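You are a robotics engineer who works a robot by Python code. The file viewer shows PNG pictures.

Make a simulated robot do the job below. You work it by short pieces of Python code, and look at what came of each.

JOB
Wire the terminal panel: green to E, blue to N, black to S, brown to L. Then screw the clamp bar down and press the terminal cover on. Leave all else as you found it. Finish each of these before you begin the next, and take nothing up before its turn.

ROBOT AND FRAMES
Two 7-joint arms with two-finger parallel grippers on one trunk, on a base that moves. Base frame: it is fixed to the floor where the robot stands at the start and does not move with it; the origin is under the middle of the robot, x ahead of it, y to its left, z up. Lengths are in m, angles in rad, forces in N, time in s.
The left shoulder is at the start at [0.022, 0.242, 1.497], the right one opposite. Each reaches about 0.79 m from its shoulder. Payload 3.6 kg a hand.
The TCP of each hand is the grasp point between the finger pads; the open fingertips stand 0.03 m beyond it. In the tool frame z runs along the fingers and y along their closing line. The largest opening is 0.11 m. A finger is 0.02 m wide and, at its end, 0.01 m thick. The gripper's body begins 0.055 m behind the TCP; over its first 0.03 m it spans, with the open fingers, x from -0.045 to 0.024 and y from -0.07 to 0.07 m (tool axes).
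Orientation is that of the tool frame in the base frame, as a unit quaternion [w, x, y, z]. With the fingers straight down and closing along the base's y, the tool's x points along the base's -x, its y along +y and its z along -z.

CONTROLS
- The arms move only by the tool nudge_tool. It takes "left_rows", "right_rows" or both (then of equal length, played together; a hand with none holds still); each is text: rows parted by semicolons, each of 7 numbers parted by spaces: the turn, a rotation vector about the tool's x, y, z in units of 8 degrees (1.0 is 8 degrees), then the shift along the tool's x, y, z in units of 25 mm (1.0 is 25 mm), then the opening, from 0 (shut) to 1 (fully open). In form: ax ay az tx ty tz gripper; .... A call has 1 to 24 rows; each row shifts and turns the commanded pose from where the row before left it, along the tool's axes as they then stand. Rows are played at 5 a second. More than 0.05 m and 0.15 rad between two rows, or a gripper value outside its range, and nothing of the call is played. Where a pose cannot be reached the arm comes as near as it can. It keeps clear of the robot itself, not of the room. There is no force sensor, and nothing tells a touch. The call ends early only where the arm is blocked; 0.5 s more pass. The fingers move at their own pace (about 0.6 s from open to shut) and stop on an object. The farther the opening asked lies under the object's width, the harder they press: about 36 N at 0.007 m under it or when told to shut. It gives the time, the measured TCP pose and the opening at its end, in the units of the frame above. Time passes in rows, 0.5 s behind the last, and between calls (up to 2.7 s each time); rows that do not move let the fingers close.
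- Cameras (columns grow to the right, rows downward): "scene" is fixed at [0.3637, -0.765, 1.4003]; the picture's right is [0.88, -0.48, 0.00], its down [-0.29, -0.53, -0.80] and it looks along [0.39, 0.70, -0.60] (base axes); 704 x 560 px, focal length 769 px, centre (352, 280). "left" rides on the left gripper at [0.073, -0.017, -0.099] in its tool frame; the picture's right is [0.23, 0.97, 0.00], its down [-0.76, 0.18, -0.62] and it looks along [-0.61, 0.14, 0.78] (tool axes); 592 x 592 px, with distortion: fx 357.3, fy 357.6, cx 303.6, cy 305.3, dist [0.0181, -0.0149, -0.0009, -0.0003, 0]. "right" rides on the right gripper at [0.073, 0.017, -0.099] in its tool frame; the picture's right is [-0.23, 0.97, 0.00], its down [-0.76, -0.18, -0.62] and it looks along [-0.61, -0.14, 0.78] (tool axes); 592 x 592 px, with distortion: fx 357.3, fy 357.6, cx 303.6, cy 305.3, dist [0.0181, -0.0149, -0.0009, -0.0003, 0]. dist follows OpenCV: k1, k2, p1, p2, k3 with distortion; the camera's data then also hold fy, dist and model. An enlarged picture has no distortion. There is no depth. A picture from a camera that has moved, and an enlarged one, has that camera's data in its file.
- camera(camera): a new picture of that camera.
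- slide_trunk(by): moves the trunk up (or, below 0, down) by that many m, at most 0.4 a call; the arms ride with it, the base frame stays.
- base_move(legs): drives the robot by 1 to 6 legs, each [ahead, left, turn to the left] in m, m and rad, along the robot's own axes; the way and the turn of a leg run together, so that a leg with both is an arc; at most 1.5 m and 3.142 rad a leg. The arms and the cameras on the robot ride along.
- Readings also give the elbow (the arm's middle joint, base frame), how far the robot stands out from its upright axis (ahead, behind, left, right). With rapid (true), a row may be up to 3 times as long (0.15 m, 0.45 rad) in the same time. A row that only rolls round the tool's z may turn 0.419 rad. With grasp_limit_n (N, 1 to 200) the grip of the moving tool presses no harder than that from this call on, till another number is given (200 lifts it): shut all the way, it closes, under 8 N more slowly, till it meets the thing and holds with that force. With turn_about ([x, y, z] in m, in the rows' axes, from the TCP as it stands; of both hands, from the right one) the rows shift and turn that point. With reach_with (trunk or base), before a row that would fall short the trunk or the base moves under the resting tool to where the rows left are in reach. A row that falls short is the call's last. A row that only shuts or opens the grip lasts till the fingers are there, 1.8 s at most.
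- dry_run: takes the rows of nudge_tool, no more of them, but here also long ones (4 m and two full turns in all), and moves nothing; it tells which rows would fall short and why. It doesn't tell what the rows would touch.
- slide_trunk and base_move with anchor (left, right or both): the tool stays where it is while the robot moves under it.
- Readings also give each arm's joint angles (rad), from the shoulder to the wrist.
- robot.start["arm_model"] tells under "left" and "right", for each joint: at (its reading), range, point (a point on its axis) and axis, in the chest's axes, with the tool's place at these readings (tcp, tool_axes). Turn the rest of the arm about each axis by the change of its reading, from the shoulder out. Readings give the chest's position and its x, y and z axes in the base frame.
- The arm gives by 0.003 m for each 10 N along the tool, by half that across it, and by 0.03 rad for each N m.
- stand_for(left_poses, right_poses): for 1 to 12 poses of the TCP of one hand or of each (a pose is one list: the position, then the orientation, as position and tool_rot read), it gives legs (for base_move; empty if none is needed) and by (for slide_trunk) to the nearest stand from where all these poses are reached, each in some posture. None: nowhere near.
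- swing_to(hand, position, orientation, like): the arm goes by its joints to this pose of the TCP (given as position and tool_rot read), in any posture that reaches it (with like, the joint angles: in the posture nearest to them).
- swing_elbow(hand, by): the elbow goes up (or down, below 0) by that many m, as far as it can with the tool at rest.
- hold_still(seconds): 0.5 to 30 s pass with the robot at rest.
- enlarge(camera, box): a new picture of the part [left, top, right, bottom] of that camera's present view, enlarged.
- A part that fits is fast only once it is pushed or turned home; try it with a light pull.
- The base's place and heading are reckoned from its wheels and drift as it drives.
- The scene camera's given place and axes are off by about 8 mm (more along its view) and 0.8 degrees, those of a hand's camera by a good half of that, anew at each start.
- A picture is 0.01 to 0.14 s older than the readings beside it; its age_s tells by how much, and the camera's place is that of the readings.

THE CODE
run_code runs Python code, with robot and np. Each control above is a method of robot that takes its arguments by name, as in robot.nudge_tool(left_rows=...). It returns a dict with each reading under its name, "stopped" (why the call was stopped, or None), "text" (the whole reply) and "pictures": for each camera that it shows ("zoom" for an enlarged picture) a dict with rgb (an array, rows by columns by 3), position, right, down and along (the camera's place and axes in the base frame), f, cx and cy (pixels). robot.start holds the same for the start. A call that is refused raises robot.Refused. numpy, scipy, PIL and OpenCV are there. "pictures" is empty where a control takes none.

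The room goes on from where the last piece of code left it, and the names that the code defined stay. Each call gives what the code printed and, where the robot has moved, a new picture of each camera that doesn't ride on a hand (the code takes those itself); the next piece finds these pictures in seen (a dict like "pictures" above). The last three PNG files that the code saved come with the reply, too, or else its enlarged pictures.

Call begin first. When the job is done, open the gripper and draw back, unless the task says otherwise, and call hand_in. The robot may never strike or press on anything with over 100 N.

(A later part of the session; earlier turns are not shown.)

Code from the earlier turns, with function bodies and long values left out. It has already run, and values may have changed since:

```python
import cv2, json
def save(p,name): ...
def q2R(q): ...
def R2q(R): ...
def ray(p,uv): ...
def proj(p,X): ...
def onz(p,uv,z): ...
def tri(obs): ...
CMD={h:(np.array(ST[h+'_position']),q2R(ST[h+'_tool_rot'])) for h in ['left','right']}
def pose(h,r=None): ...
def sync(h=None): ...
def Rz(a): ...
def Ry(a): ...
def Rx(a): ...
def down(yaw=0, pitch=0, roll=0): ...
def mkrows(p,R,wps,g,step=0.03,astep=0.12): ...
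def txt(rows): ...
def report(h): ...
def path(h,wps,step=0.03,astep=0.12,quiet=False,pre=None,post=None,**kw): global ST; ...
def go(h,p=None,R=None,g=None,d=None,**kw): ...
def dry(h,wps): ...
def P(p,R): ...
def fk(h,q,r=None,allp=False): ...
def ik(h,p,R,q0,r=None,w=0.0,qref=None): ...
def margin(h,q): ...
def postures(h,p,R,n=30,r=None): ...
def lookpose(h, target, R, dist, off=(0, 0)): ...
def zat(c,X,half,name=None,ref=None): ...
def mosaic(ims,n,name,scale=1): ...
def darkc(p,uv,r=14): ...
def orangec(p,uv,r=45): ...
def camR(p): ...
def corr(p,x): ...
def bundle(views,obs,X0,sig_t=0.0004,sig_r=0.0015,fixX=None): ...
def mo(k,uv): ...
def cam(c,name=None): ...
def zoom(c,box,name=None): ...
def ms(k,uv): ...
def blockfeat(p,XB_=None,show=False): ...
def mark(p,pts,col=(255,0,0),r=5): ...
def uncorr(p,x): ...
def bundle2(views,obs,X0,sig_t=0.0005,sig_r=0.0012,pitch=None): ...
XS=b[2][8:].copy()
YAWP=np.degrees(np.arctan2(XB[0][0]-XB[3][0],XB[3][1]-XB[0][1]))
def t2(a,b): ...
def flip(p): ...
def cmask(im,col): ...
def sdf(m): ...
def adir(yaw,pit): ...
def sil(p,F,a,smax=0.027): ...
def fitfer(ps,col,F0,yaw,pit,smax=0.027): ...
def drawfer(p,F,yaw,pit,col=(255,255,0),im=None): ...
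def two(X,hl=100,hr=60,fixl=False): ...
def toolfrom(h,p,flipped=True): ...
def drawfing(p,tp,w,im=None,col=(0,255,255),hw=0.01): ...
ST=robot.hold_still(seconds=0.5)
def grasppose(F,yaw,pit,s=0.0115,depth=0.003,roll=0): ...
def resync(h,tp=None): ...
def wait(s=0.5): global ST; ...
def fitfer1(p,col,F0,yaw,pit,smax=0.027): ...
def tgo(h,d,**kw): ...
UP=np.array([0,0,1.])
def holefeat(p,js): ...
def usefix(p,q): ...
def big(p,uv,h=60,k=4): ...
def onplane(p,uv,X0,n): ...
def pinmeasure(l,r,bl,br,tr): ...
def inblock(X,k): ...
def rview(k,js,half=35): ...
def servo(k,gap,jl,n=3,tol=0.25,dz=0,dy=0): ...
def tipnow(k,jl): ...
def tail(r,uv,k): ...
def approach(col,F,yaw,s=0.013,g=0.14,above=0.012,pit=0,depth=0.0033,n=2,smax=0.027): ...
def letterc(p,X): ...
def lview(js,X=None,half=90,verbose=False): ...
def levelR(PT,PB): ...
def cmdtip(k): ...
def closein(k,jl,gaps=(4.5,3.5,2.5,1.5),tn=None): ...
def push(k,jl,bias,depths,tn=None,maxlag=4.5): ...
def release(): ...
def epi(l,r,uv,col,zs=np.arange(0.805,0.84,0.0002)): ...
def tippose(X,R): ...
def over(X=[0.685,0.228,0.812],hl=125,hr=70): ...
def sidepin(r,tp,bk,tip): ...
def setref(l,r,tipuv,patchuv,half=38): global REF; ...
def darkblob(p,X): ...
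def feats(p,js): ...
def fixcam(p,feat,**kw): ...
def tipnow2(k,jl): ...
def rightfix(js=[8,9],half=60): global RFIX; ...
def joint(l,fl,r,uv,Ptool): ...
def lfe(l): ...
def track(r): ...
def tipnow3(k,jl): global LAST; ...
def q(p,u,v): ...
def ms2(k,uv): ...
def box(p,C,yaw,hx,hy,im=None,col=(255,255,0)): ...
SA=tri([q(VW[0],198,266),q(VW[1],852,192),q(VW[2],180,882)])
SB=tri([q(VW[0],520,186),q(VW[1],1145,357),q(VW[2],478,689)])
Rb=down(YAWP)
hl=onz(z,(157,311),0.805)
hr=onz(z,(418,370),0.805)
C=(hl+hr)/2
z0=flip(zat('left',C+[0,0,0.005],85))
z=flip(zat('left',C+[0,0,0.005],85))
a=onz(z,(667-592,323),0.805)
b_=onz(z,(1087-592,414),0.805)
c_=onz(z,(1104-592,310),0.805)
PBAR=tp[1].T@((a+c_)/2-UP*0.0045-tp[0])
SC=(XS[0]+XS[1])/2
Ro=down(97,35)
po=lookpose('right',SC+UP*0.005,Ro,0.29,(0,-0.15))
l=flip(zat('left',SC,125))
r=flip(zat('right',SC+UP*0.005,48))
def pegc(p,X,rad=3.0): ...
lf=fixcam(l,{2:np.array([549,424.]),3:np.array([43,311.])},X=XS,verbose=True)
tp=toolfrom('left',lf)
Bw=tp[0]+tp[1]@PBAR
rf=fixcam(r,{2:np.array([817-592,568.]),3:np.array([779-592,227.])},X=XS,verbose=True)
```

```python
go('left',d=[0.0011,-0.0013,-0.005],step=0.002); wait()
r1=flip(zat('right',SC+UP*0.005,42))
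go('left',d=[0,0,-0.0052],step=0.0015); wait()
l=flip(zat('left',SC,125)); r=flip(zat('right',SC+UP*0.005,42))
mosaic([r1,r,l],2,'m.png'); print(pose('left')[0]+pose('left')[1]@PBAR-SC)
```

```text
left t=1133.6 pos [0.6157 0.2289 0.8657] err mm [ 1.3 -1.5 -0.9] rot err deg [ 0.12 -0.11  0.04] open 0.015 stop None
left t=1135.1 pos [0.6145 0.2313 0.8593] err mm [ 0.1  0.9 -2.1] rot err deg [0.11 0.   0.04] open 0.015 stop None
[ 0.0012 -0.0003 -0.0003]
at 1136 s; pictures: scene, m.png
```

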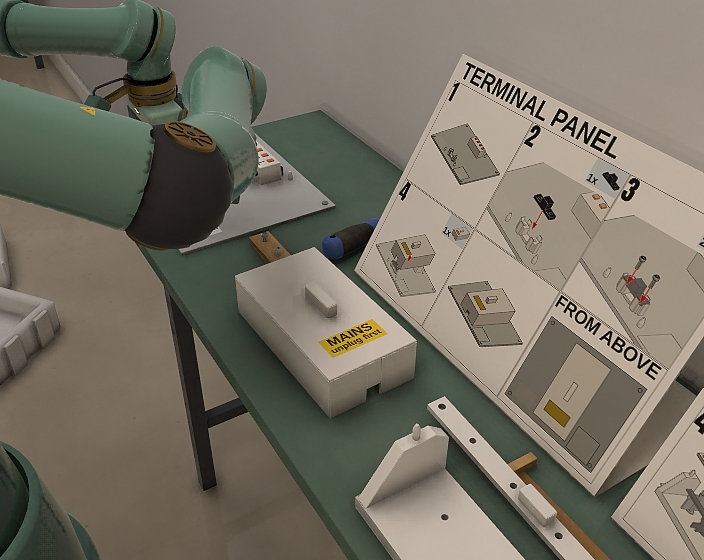

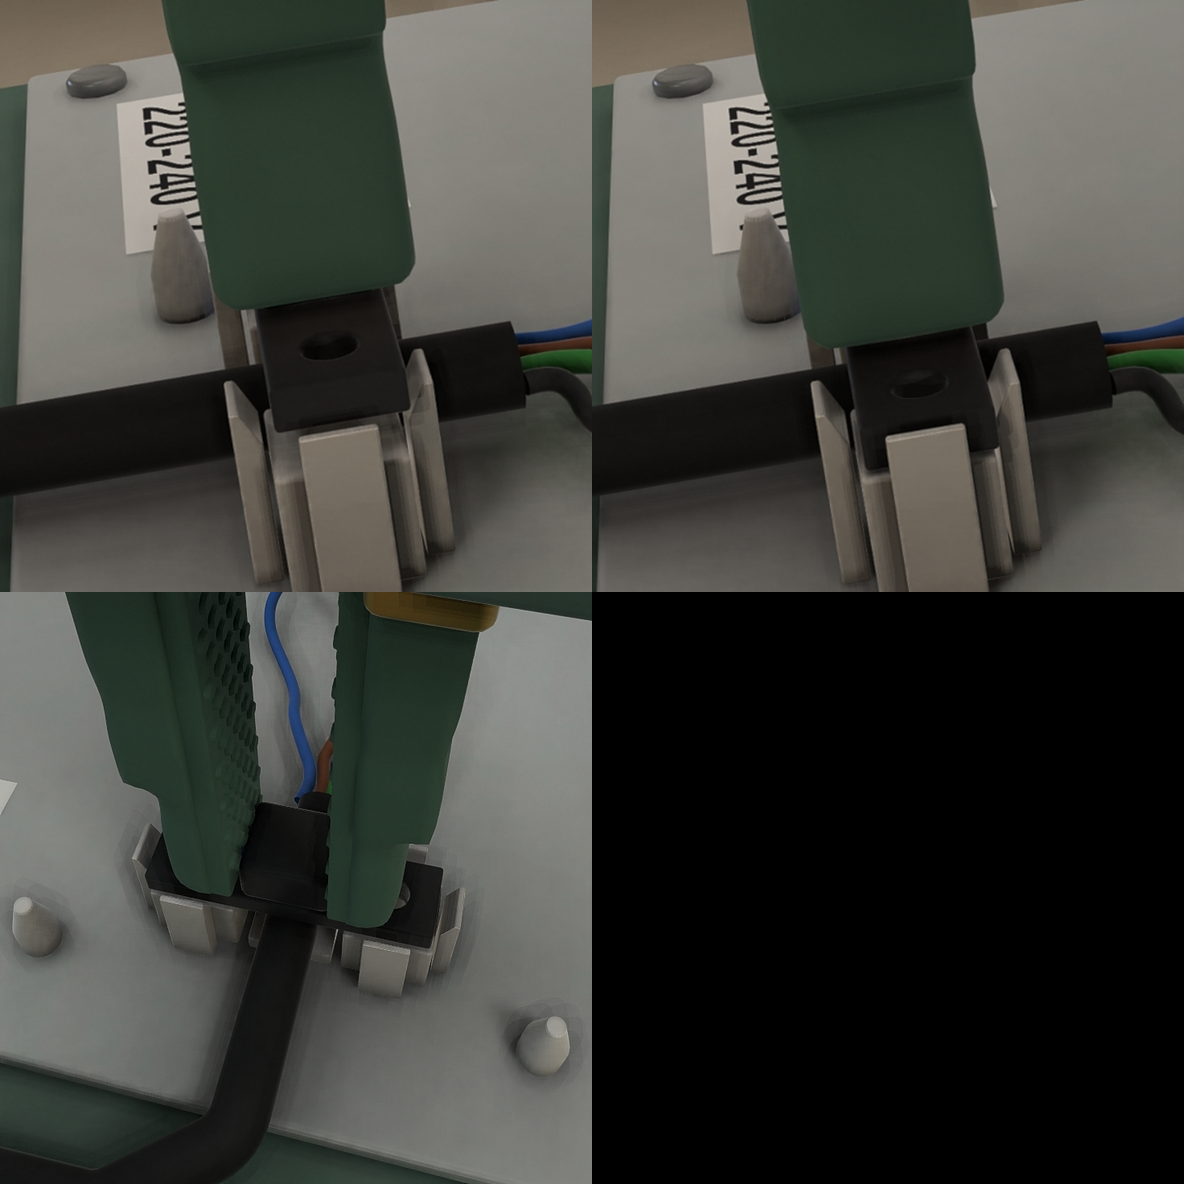

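```python
go('left',d=[-0.0005,0,-0.0014],step=0.0015); wait(); r1=flip(zat('right',SC+UP*0.005,42))
go('left',d=UP*0.0008,quiet=True); go('left',g=0.19); go('left',d=UP*0.03,step=0.005,quiet=True)
Rt=down(YAWP,-12); 
go('left',lookpose('left',SC,Rt,0.19,(0,-0.5)),Rt,g=0.7,step=0.01); wait()
l=flip(zat('left',SC,110)); print(l['position']); r=flip(zat('right',SC+UP*0.005,42))
mosaic([r1,r,l],2,'m.png')
```

```text
left t=1136.0 pos [0.6145 0.2312 0.8592] err mm [ 0.6  0.8 -0.8] rot err deg [0.34 0.12 0.27] open 0.015 stop None
left t=1137.5 pos [0.6153 0.2302 0.8593] err mm [ 1.4 -0.2 -1.5] rot err deg [0.23 0.   0.04] open 0.021 stop None
left t=1140.9 pos [0.6652 0.2419 0.8959] err mm [ 0.4  0.4 -2.2] rot err deg [-0.05  0.06  0.17] open 0.0773 stop None
[0.6176 0.2212 1.0071]
at 1141 s; pictures: scene, m.png
```

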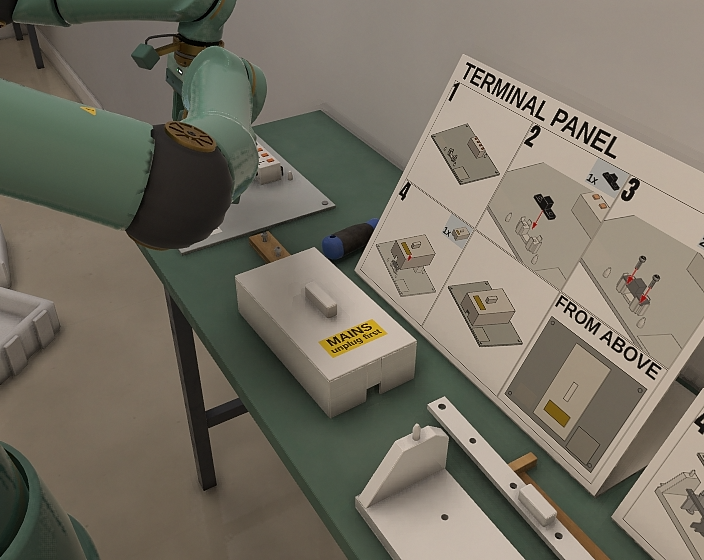

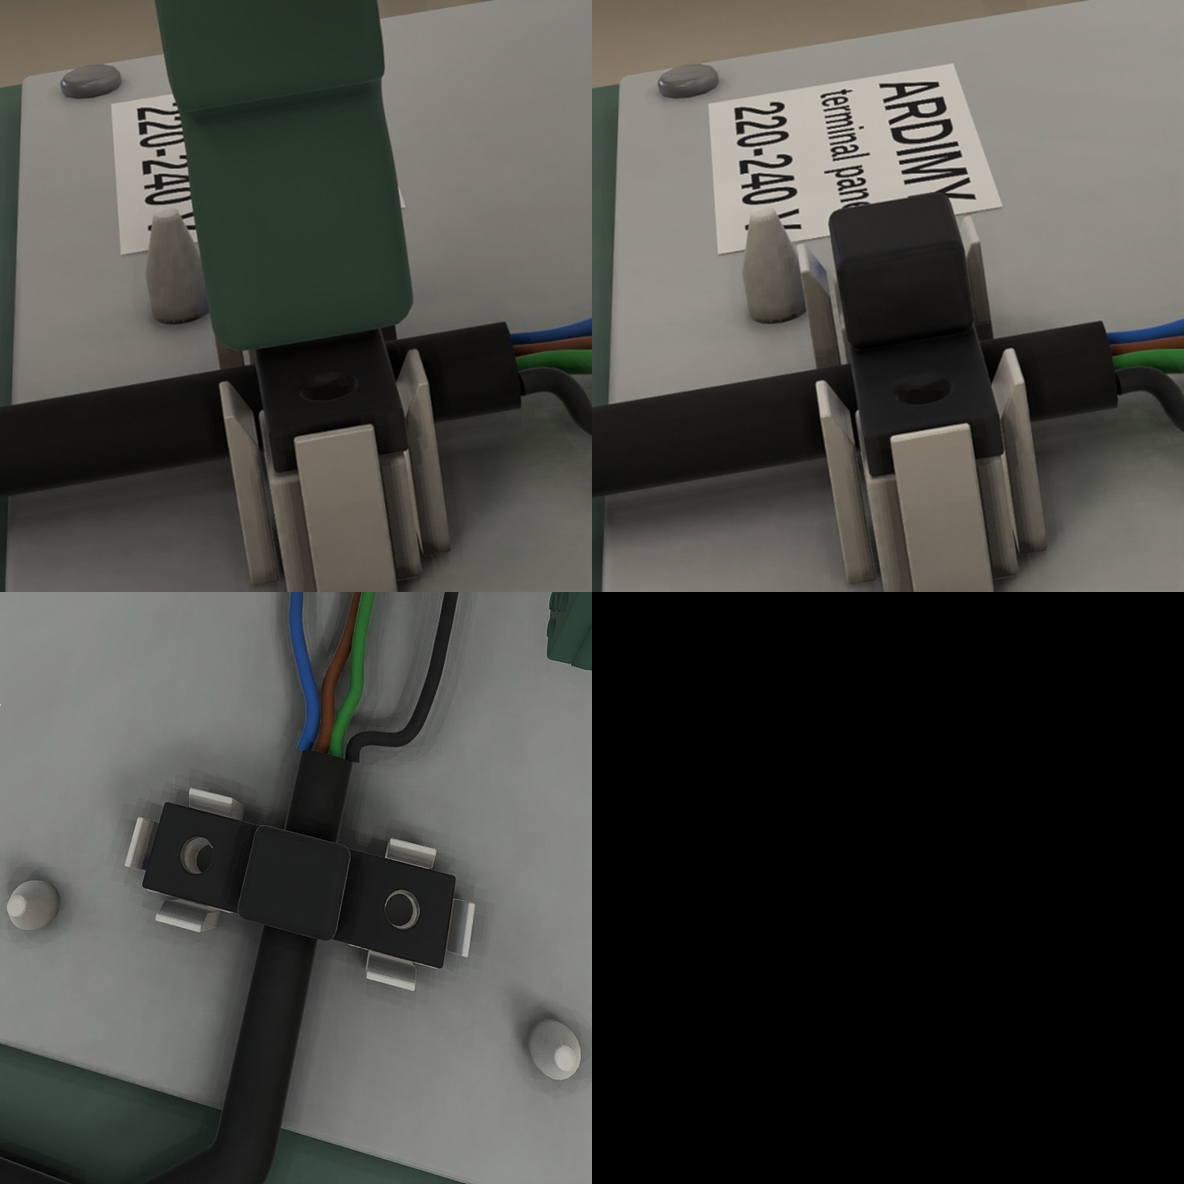

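```python
lt=fixcam(l,{2:np.array([565,1058-592.]),3:np.array([16,905-592.])},X=XS,verbose=True)
HB=[onz(lt,(402,909-592),0.8248),onz(lt,(196,855-592),0.8248)]; print(HB,np.linalg.norm(HB[0]-HB[1]))
Rpark=down(60,30); ppark=np.array([0.55,-0.2,0.99])
path('right',[([0.6,0.0,0.95],Ro),(ppark,Rpark)],step=0.02)
Rs=down(YAWP-90); SA0=SA[0].copy(); SB0=SB[0].copy()
path('left',[([0.68,0.2,0.92],down(-45),0.15),(SA0+UP*0.09,Rs),(SA0+UP*0.042,Rs)],step=0.012); wait()
z=flip(zat('left',SA0,70)); tp=toolfrom('left',z); print(tp[0],ST['left_joint angles'])
def circ(p,C,rad,im=None,col=(255,255,0),R=np.eye(3)):
    im=p['rgb'].copy() if im is None else im; th=np.linspace(0,2*np.pi,40)
    c=C+rad*np.c_[np.cos(th),np.sin(th),0*th]@R.T
    cv2.polylines(im,[np.round(proj(p,c)*8).astype(np.int32)],True,col,1,cv2.LINE_AA,3); return im
mosaic([drawfing(z,(tp[0]-UP*(tp[0][2]-0.8487),tp[1]),ST['left_opening'],circ(z,SA0,0.0032),hw=0.009)],1,'m.png')
```

```text
fix 2 pts, shift mm [-0.65  0.49  0.37] rms px 0.22
[array([0.6149, 0.2138, 0.8248]), array([0.6139, 0.2496, 0.8248])] 0.03586347271651101
right t=1145.0 pos [ 0.5495 -0.1975  0.9898] err mm [-0.5  2.5 -0.2] rot err deg [-0.04 -0.02  0.02] open 0.1095 stop None
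left t=1150.9 pos [0.6909 0.0442 0.8649] err mm [ 2.4  0.8 -0.9] rot err deg [-0.    0.32 -0.11] open 0.0164 stop None
[0.6901 0.0454 0.8635] [1.026, -0.082, -1.042, 0.908, 1.342, -1.899, -0.119]
at 1151 s; pictures: scene, m.png
```

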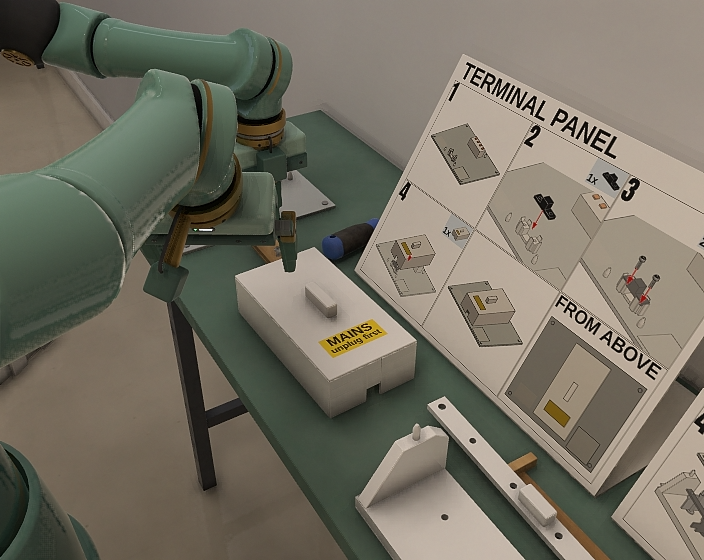

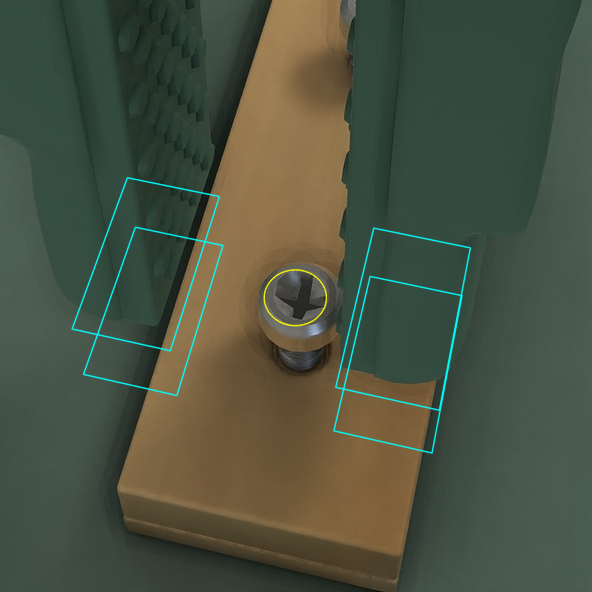

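```python
H=onz(z,(300,297),0.8238); PH=np.array([0.003,0.0004,0.0237])
d=H-(tp[0]+tp[1]@PH); print(H,d)
go('left',d=d+UP*0.008,step=0.003); wait()
z0=flip(zat('left',SA0,60)); tp=toolfrom('left',z0); 
im0=mark(z0,proj(z0,tp[0]+tp[1]@PH-UP*0.008),(0,255,255),10)
go('left',d=-UP*0.008,step=0.003); wait()
z=flip(zat('left',SA0,60)); tp=toolfrom('left',z); print(tp[0])
mosaic([im0,mark(z,proj(z,tp[0]+tp[1]@PH),(0,255,255),10)],2,'m.png')
```

```text
[0.688  0.0433 0.8238] [-0.0024 -0.0052 -0.016 ]
left t=1152.4 pos [0.687  0.0387 0.8568] err mm [ 0.9  0.5 -1. ] rot err deg [ 0.08  0.24 -0.11] open 0.0164 stop None
left t=1153.9 pos [0.6882 0.0401 0.8486] err mm [ 2.1  1.9 -1.2] rot err deg [ 0.16  0.33 -0.11] open 0.0164 stop None
[0.6868 0.0392 0.8473]
at 1154 s; pictures: scene, m.png
```

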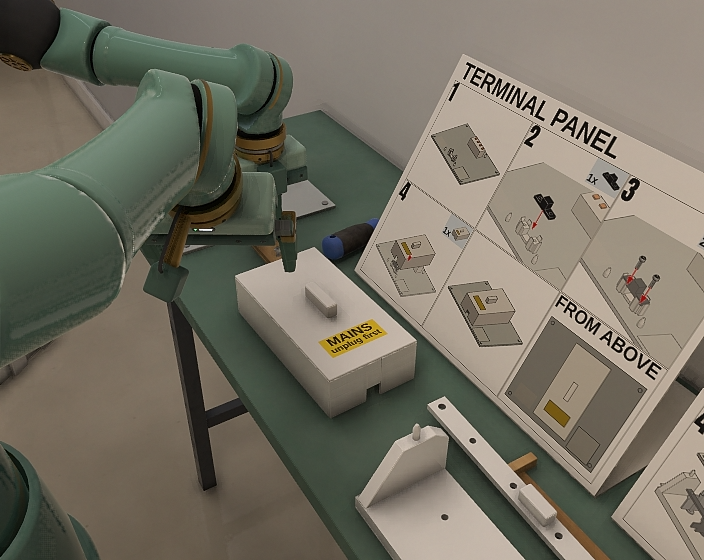

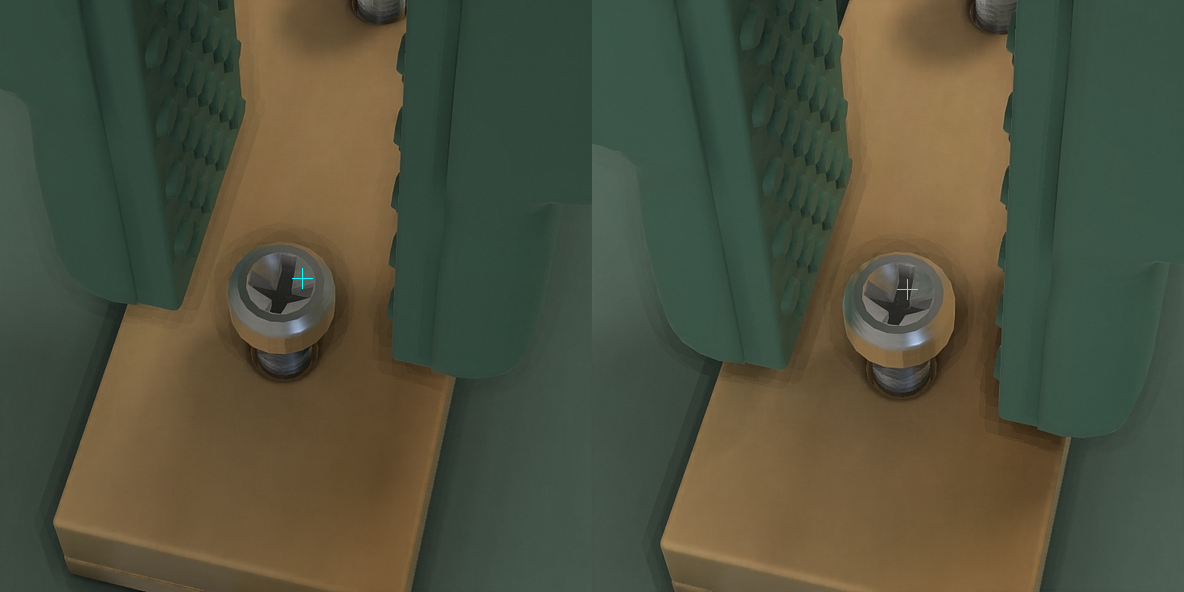

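```python
go('left',d=[0.001,0,-0.0003],quiet=True); go('left',g=0,grasp_limit_n=15); wait()
z0=flip(zat('left',SA0,60))
go('left',d=UP*0.014,step=0.002); go('left',d=UP*0.025,step=0.005,quiet=True)
PTs=np.array([0.003,0.0004,0.044])
path('left',[([0.64,0.16,0.89],Rs),(HB[0]+UP*0.012-Rs@PTs,Rs)],step=0.01); wait()
Ro=down(75,38); po=lookpose('right',SC+UP*0.01,Ro,0.30,(0,-0.15)); print(po)
path('right',[([0.56,-0.03,0.95],Ro),(po,Ro)],step=0.015); wait(1)
l=flip(zat('left',HB[0]+UP*0.005,90)); r=flip(zat('right',HB[0]+UP*0.01,45)); tp=toolfrom('left',l)
mosaic([z0,mark(l,proj(l,np.vstack([HB,tp[0]+tp[1]@PTs]))),mark(r,proj(r,np.vstack([HB,tp[0]+tp[1]@PTs])))],2,'m.png')
```

```text
left t=1156.2 pos [0.6873 0.0406 0.847 ] err mm [ 0.2  2.4 -2.5] rot err deg [-0.    0.   -0.11] open 0.0082 stop None
left t=1158.6 pos [0.6883 0.0405 0.8611] err mm [ 1.2  2.3 -2.4] rot err deg [-0.08 -0.08 -0.11] open 0.0082 stop None
left t=1164.3 pos [0.6155 0.2121 0.881 ] err mm [1.  1.3 0.2] rot err deg [-0.08 -0.08 -0.11] open 0.0082 stop None
[0.5573 0.0841 0.9108]
right t=1169.3 pos [0.557  0.0863 0.91  ] err mm [-0.3  2.2 -0.8] rot err deg [-0.28  0.01 -0.14] open 0.1095 stop None
at 1170 s; pictures: scene, m.png
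```

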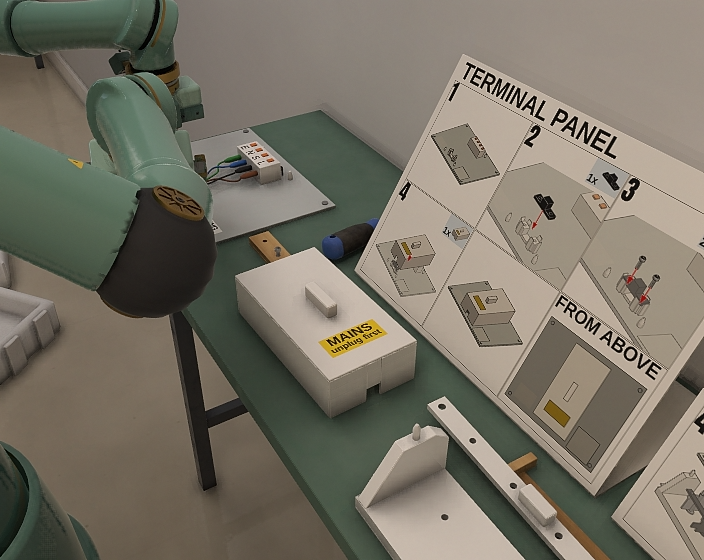

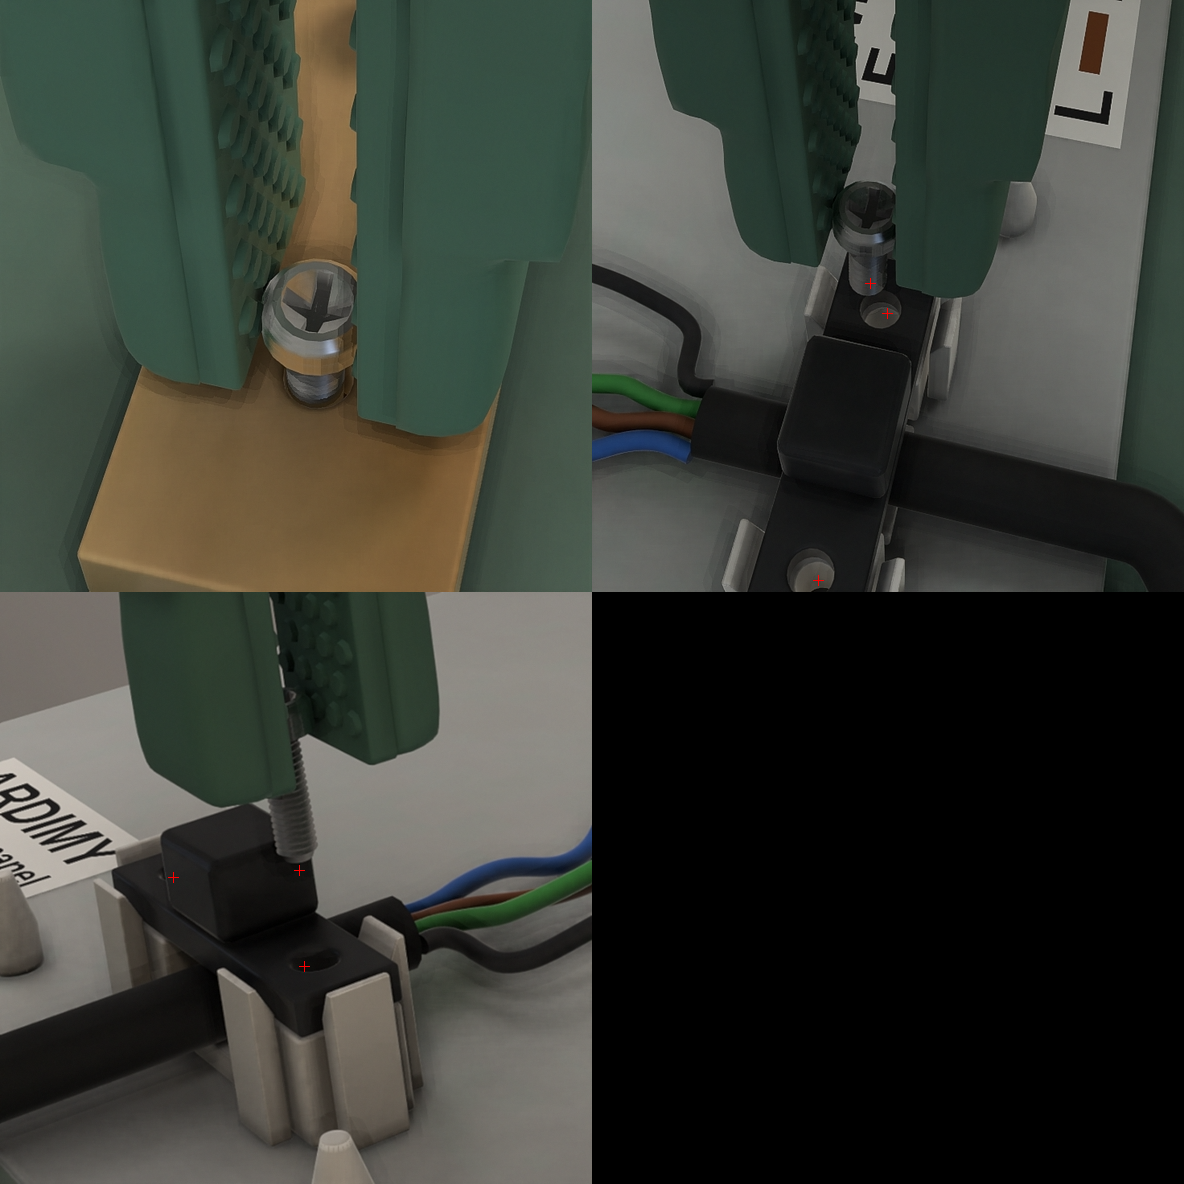

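```python
XH=np.vstack([HB,XS[2:]])
lf=fixcam(l,{0:q(l,881,310)[1],1:q(l,811,570)[1]},X=XH,verbose=True); rf=fixcam(r,{0:q(r,315,962)[1],2:q(r,336,1138)[1]},X=XH,verbose=True)
tipW=tri([q(lf,867,280),q(rf,295,857)]); headW=tri([q(lf,868,207),q(rf,281,697)]); tp=toolfrom('left',lf)
print(tipW,headW,(tipW[0]-HB[0])*1000,(headW[0]-tipW[0])*1000,tp[1].T@(tipW[0]-tp[0]),tp[1].T@(headW[0]-tp[0]))
print(proj(rf,XH))
```

```text
fix 2 pts, shift mm [-1.47  1.55  2.95] rms px 0.67
fix 2 pts, shift mm [ 2.15  8.08 -4.12] rms px 0.44
(array([0.6156, 0.2158, 0.8372]), array([0.0004, 0.0004])) (array([0.6158, 0.2152, 0.8564]), array([0.0002, 0.0002])) [ 0.7285  2.0456 12.4097] [ 0.169  -0.5877 19.2084] [0.002  0.0008 0.0458] [0.0014 0.001  0.0266]
[[315.4431 370.5037]
 [178.8812 278.9729]
 [335.6043 545.5731]
 [ -5.2601 277.0613]]
at 1170 s; pictures: none, as the robot has not moved
```

```python
go('left',d=[-0.0007,-0.0018,-0.0098],step=0.003); wait()
l=flip(zat('left',HB[0]+UP*0.005,55)); r=flip(zat('right',HB[0]+UP*0.008,35))
mosaic([l,r],2,'m.png')
```

```text
left t=1171.5 pos [0.6163 0.2107 0.87  ] err mm [ 2.5  1.7 -1. ] rot err deg [-0.08 -0.08 -0.11] open 0.0082 stop None
at 1172 s; pictures: scene, m.png
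```

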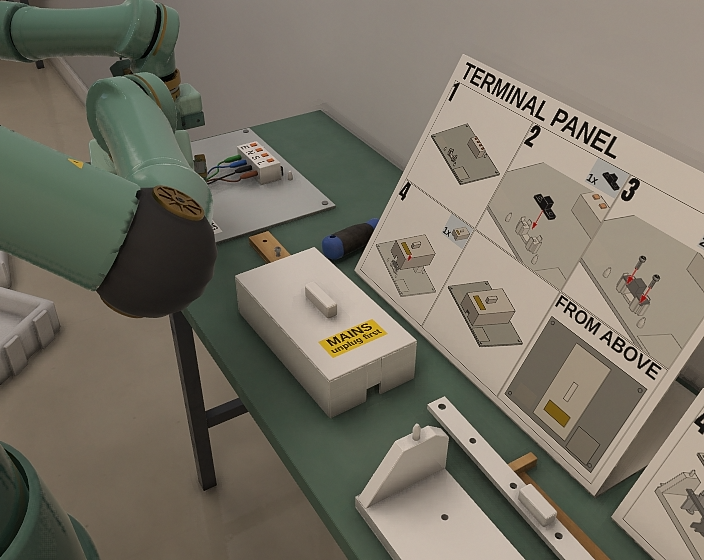

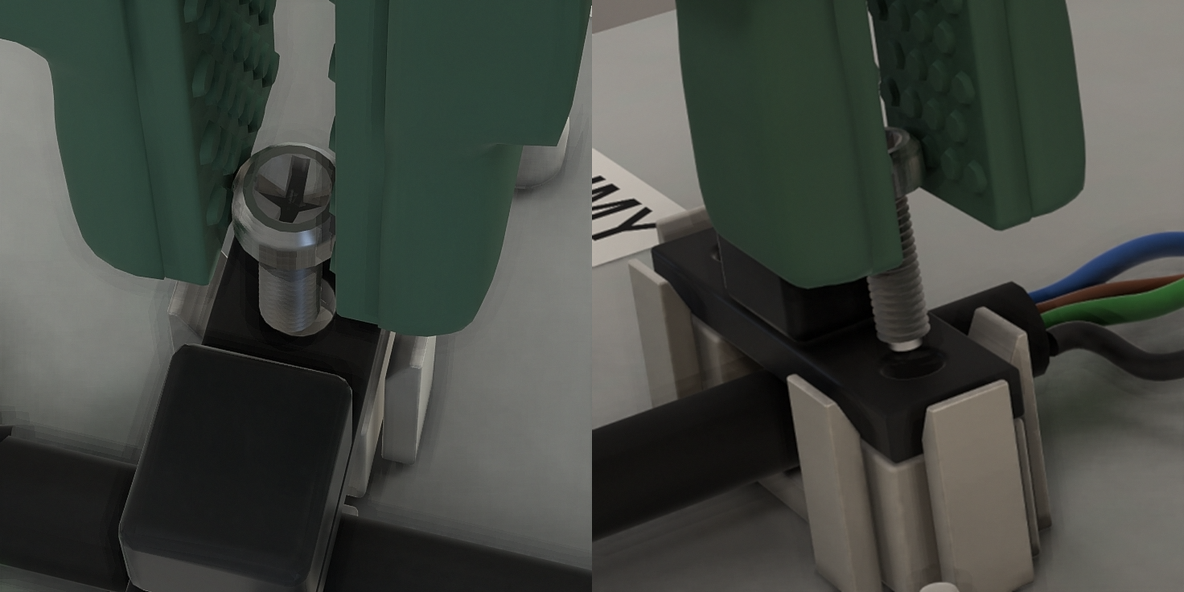

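```python
def rel(l,r,hl,hr,tl,tr,H):
    lf=fixcam(l,{0:q(l,*hl)[1]},X=np.array([H]),sig_t=0.005); rf=fixcam(r,{0:q(r,*hr)[1]},X=np.array([H]),sig_t=0.005)
    X,e=tri([q(lf,*tl),q(rf,*tr)]); return ((X-H)*1000).round(2),e*1000
print(rel(l,r,(301,304),(913,364),(290,306),(905,345),HB[0]))
print(r['position'],r['right'],l['position'])
def enh(p,box_,k=3,g=0.55):
    im=p['rgb'][box_[1]:box_[3],box_[0]:box_[2]].astype(float)/255
    return cv2.resize((im**g*255).astype(np.uint8),None,fx=k,fy=k,interpolation=cv2.INTER_CUBIC)
mosaic([enh(l,(200,200,400,400)),enh(r,(220,250,420,450))],2,'m.png')
```

```text
(array([0.32, 1.23, 1.5 ]), array([0.2825, 0.2825]))
[ 0.511  -0.0204  0.9461] [ 0.8925 -0.4285 -0.1408] [0.5938 0.2808 0.9694]
at 1172 s; pictures: m.png
```

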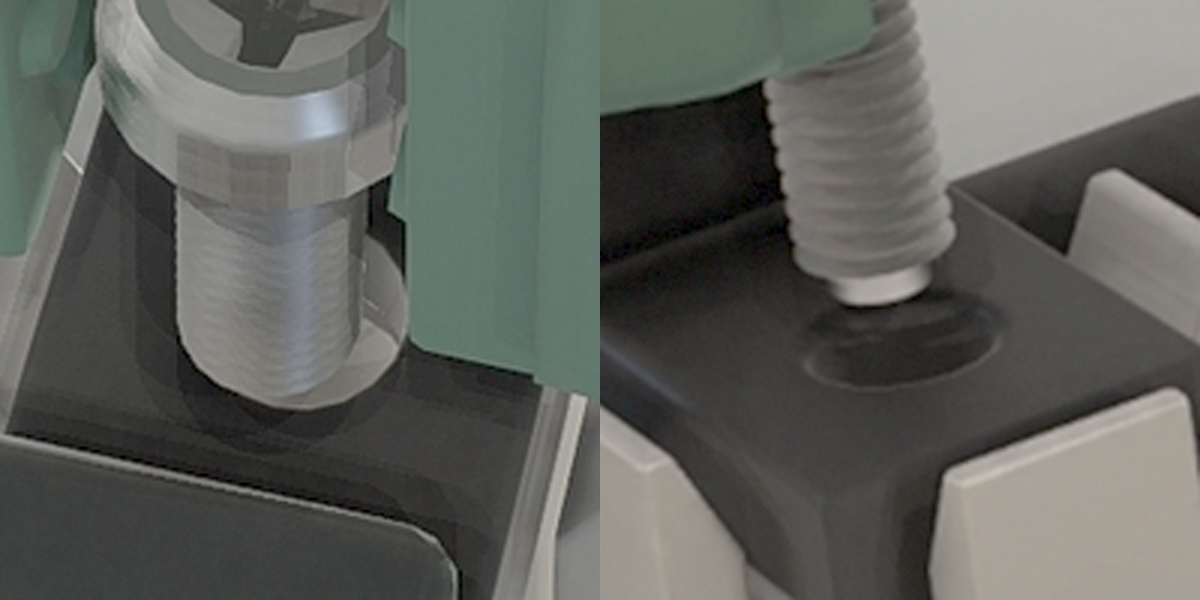

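```python
e,_=rel(l,r,(301.3,305),(912.7,366.7),(289.7,312.5),(905.3,346.7),HB[0]); print(e,_)
go('left',d=np.r_[-e[:2]/1000*0.8,-0.004],step=0.001); wait()
l=flip(zat('left',HB[0]+UP*0.005,55)); r=flip(zat('right',HB[0]+UP*0.008,35))
mosaic([l,r],2,'m.png')
```

```text
[0.4  1.58 1.38] [0.1338 0.1338]
left t=1173.1 pos [0.6143 0.2089 0.8656] err mm [ 0.8  1.2 -1.4] rot err deg [-0.08 -0.08 -0.11] open 0.0082 stop None
at 1174 s; pictures: scene, m.png
```

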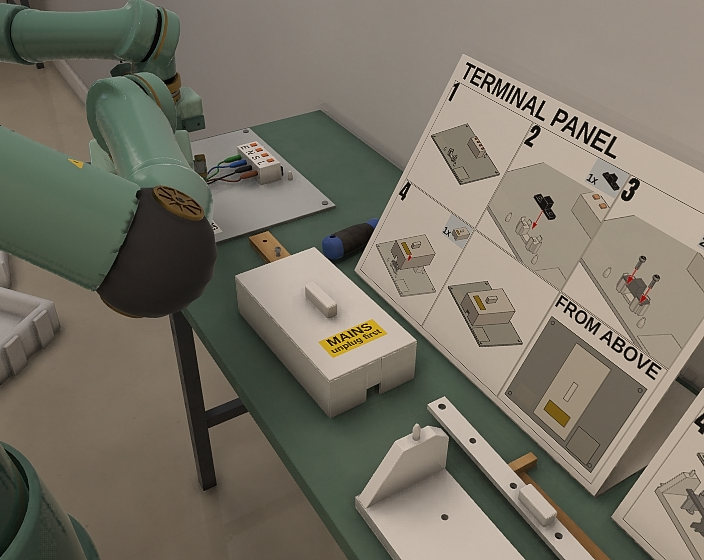

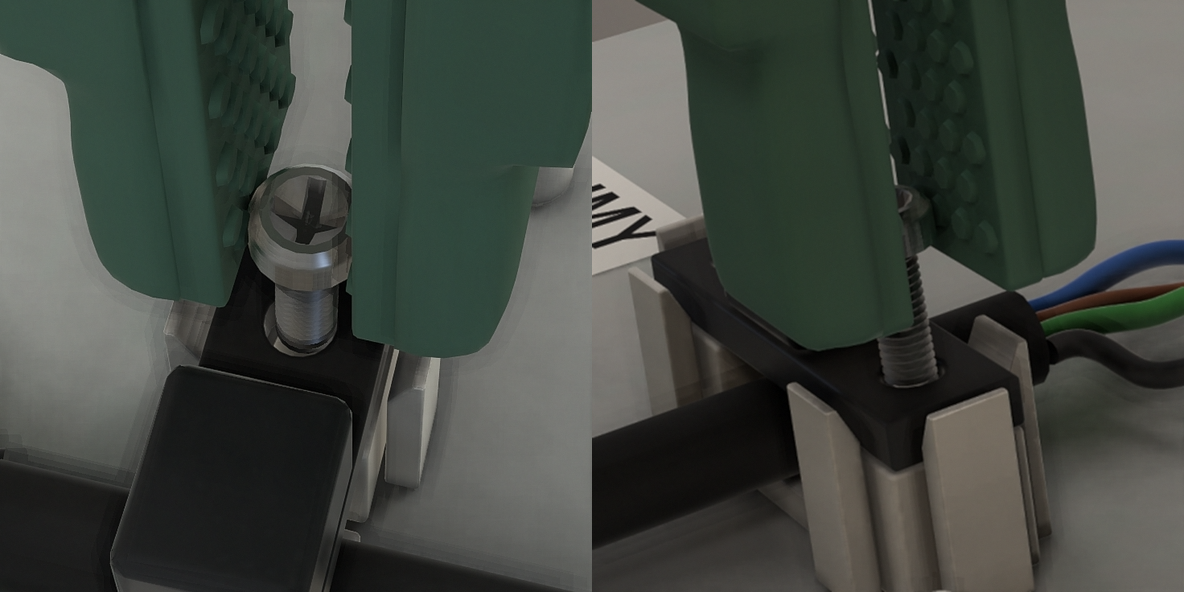

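```python
ims=[]
for i in range(4):
    go('left',d=[0.0004 if i==0 else 0,0.0002 if i==0 else 0,-0.0015],step=0.001); 
    ims.append(flip(zat('right',HB[0]+UP*0.008,30)))
mosaic(ims,2,'m.png')
```

```text
left t=1174.2 pos [0.614  0.2099 0.8644] err mm [ 0.1  2.  -1.1] rot err deg [-0.08 -0.08 -0.11] open 0.0082 stop None
left t=1174.7 pos [0.6136 0.2078 0.8639] err mm [-0.3 -0.1 -0.1] rot err deg [-0.08 -0.08 -0.11] open 0.0082 stop None
left t=1175.4 pos [0.6143 0.207  0.861 ] err mm [ 0.4 -0.9 -1.5] rot err deg [-0.08 -0.08 -0.11] open 0.0082 stop None
left t=1176.0 pos [0.615  0.209  0.8602] err mm [ 1.1  1.1 -0.8] rot err deg [-0.08 -0.08 -0.11] open 0.0082 stop None
at 1176 s; pictures: scene, m.png
```

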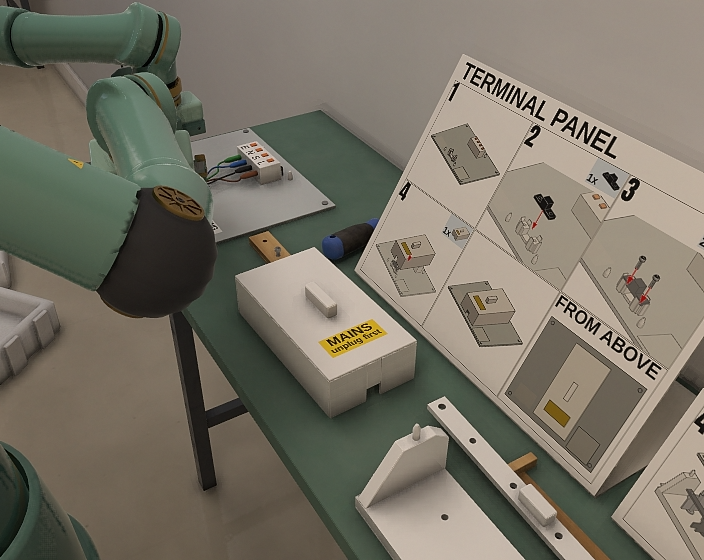

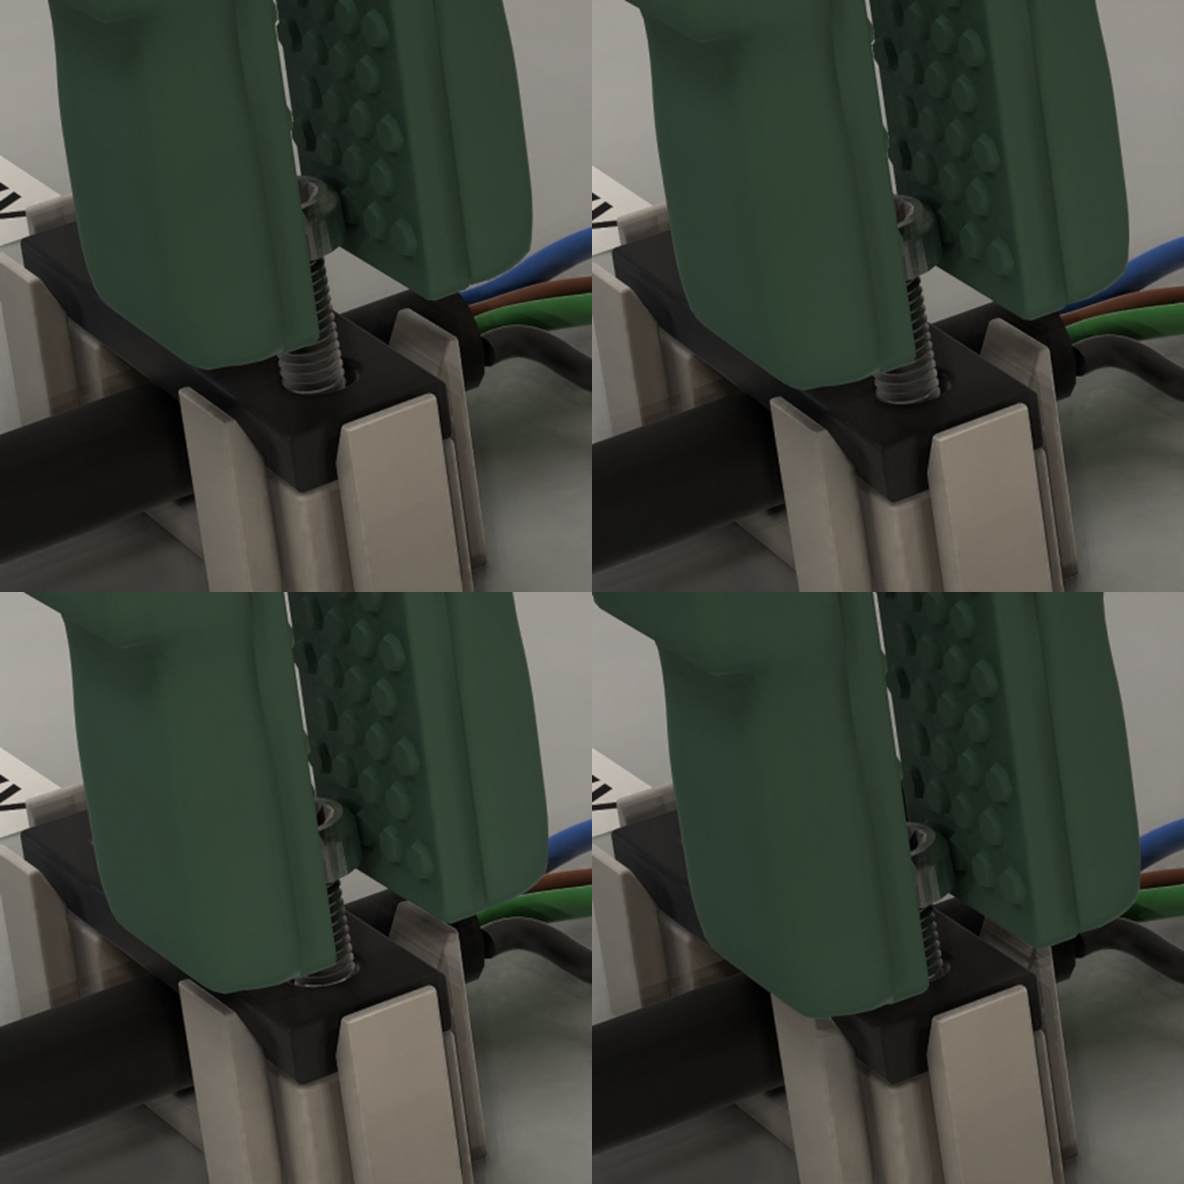

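```python
go('left',d=[0,0,-0.0012],step=0.001); ims=[flip(zat('right',HB[0]+UP*0.008,30))]
go('left',g=0.13); go('left',d=UP*0.025,step=0.004); wait()
ims.append(flip(zat('right',HB[0]+UP*0.008,30))); ims.append(flip(zat('left',HB[0]+UP*0.005,55)))
mosaic(ims,2,'m.png')
```

```text
left t=1176.4 pos [0.6153 0.2091 0.8597] err mm [ 1.4  1.2 -0.1] rot err deg [-0.08 -0.08 -0.11] open 0.0082 stop None
left t=1177.1 pos [0.6153 0.2085 0.8591] err mm [ 1.4  0.6 -0.7] rot err deg [-0.08 -0.08 -0.11] open 0.0143 stop None
left t=1178.8 pos [0.6157 0.21   0.8832] err mm [ 1.8  2.1 -1.6] rot err deg [-0.08 -0.08 -0.11] open 0.0143 stop None
at 1179 s; pictures: scene, m.png
```

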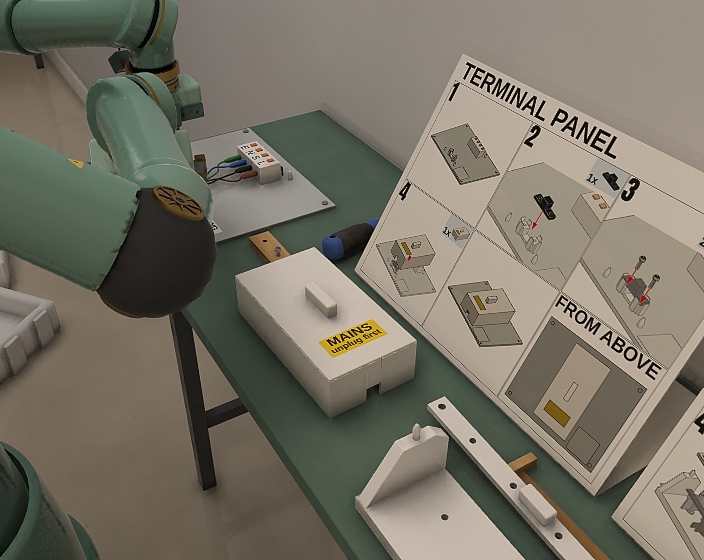

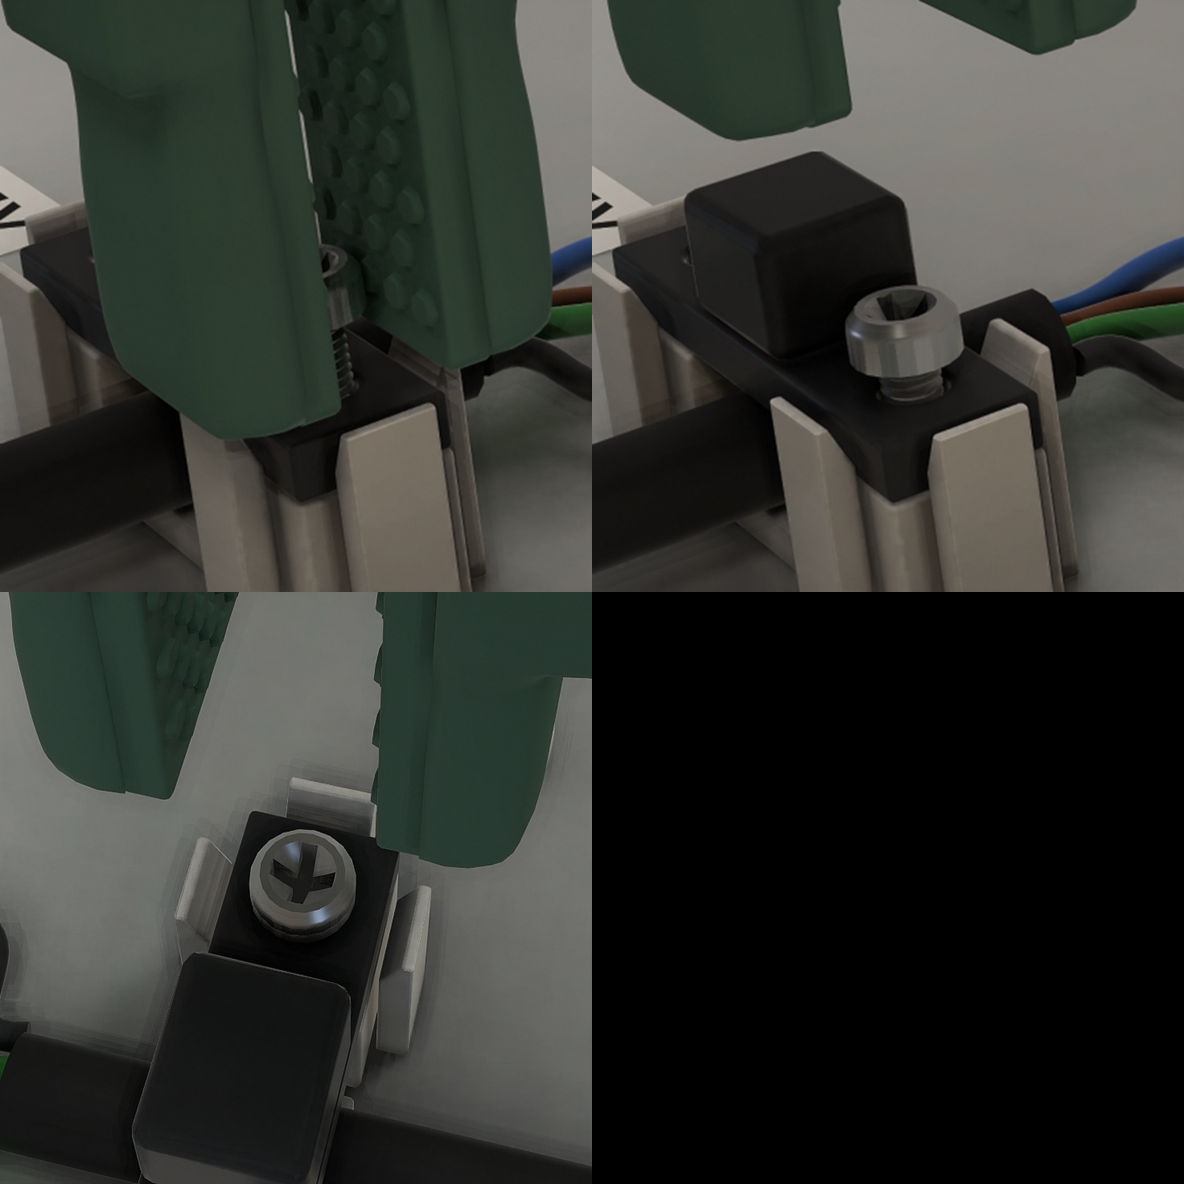

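```python
path('right',[([0.54,-0.05,0.96],Ro),(ppark,Rpark)],step=0.02,quiet=True)
path('left',[([0.63,0.2,0.91],Rs,0.15),(SB0+UP*0.09,Rs),(SB0+UP*0.036+[-0.0015,0,0],Rs)],step=0.012); wait()
z=flip(zat('left',SB0,60)); tp=toolfrom('left',z); print(tp[0],ST['left_joint angles'])
PH=np.array([-0.0015,0.0004,0.0237]); H=tp[0]+tp[1]@PH; H[2]=0.8238
mosaic([mark(circ(z,SB0,0.0032),proj(z,H),(0,255,255),10)],1,'m.png')
```

```text
left t=1189.0 pos [0.6879 0.0044 0.8582] err mm [-0.3  0.7 -1.6] rot err deg [-0.16 -0.   -0.11] open 0.0162 stop None
[0.6869 0.005  0.8579] [1.068, -0.215, -1.08, 0.719, 1.3, -1.787, -0.169]
at 1190 s; pictures: scene, m.png
```

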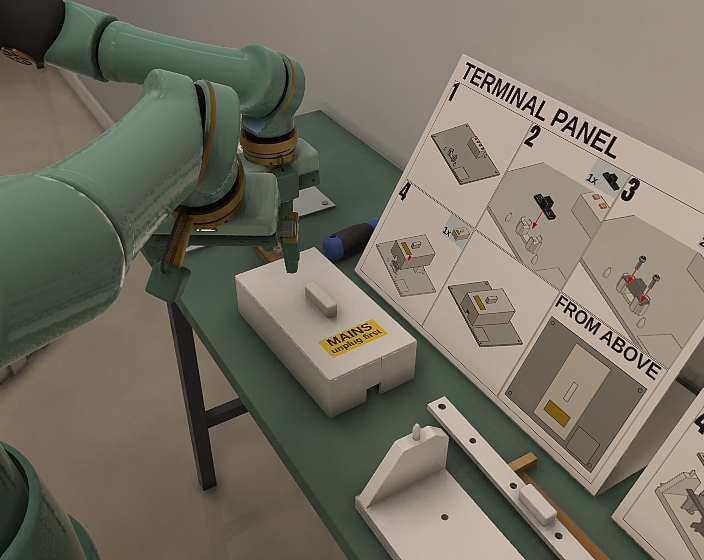

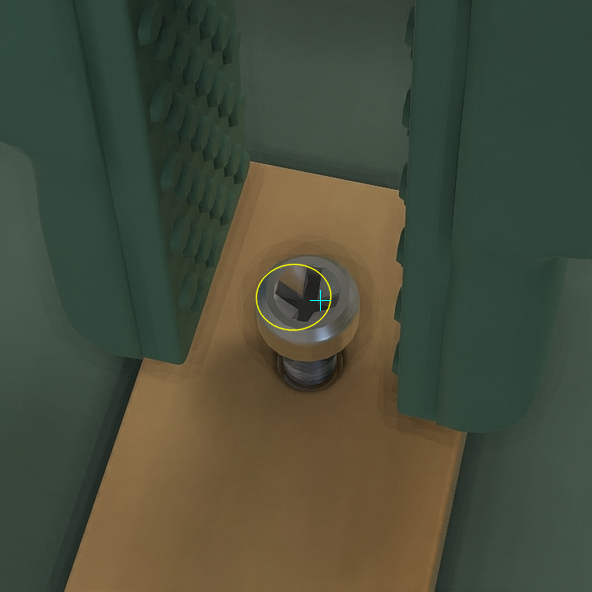

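```python
PH=np.array([-0.0015,0.0006,0.0232]); H=onz(z,(307,292),0.8238); d=H-(tp[0]+tp[1]@PH); print(d)
go('left',d=d,step=0.003); wait()
z=flip(zat('left',SB0,60)); tp=toolfrom('left',z); print(tp[0])
mosaic([mark(z,proj(z,tp[0]+tp[1]@PH),(0,255,255),10)],1,'m.png')
```

```text
[ 0.0011 -0.0005 -0.0109]
left t=1190.8 pos [0.6902 0.0037 0.8487] err mm [ 0.9  0.5 -0.2] rot err deg [-0.16 -0.    0.05] open 0.0162 stop None
[0.688  0.0036 0.8488]
at 1191 s; pictures: scene, m.png
```

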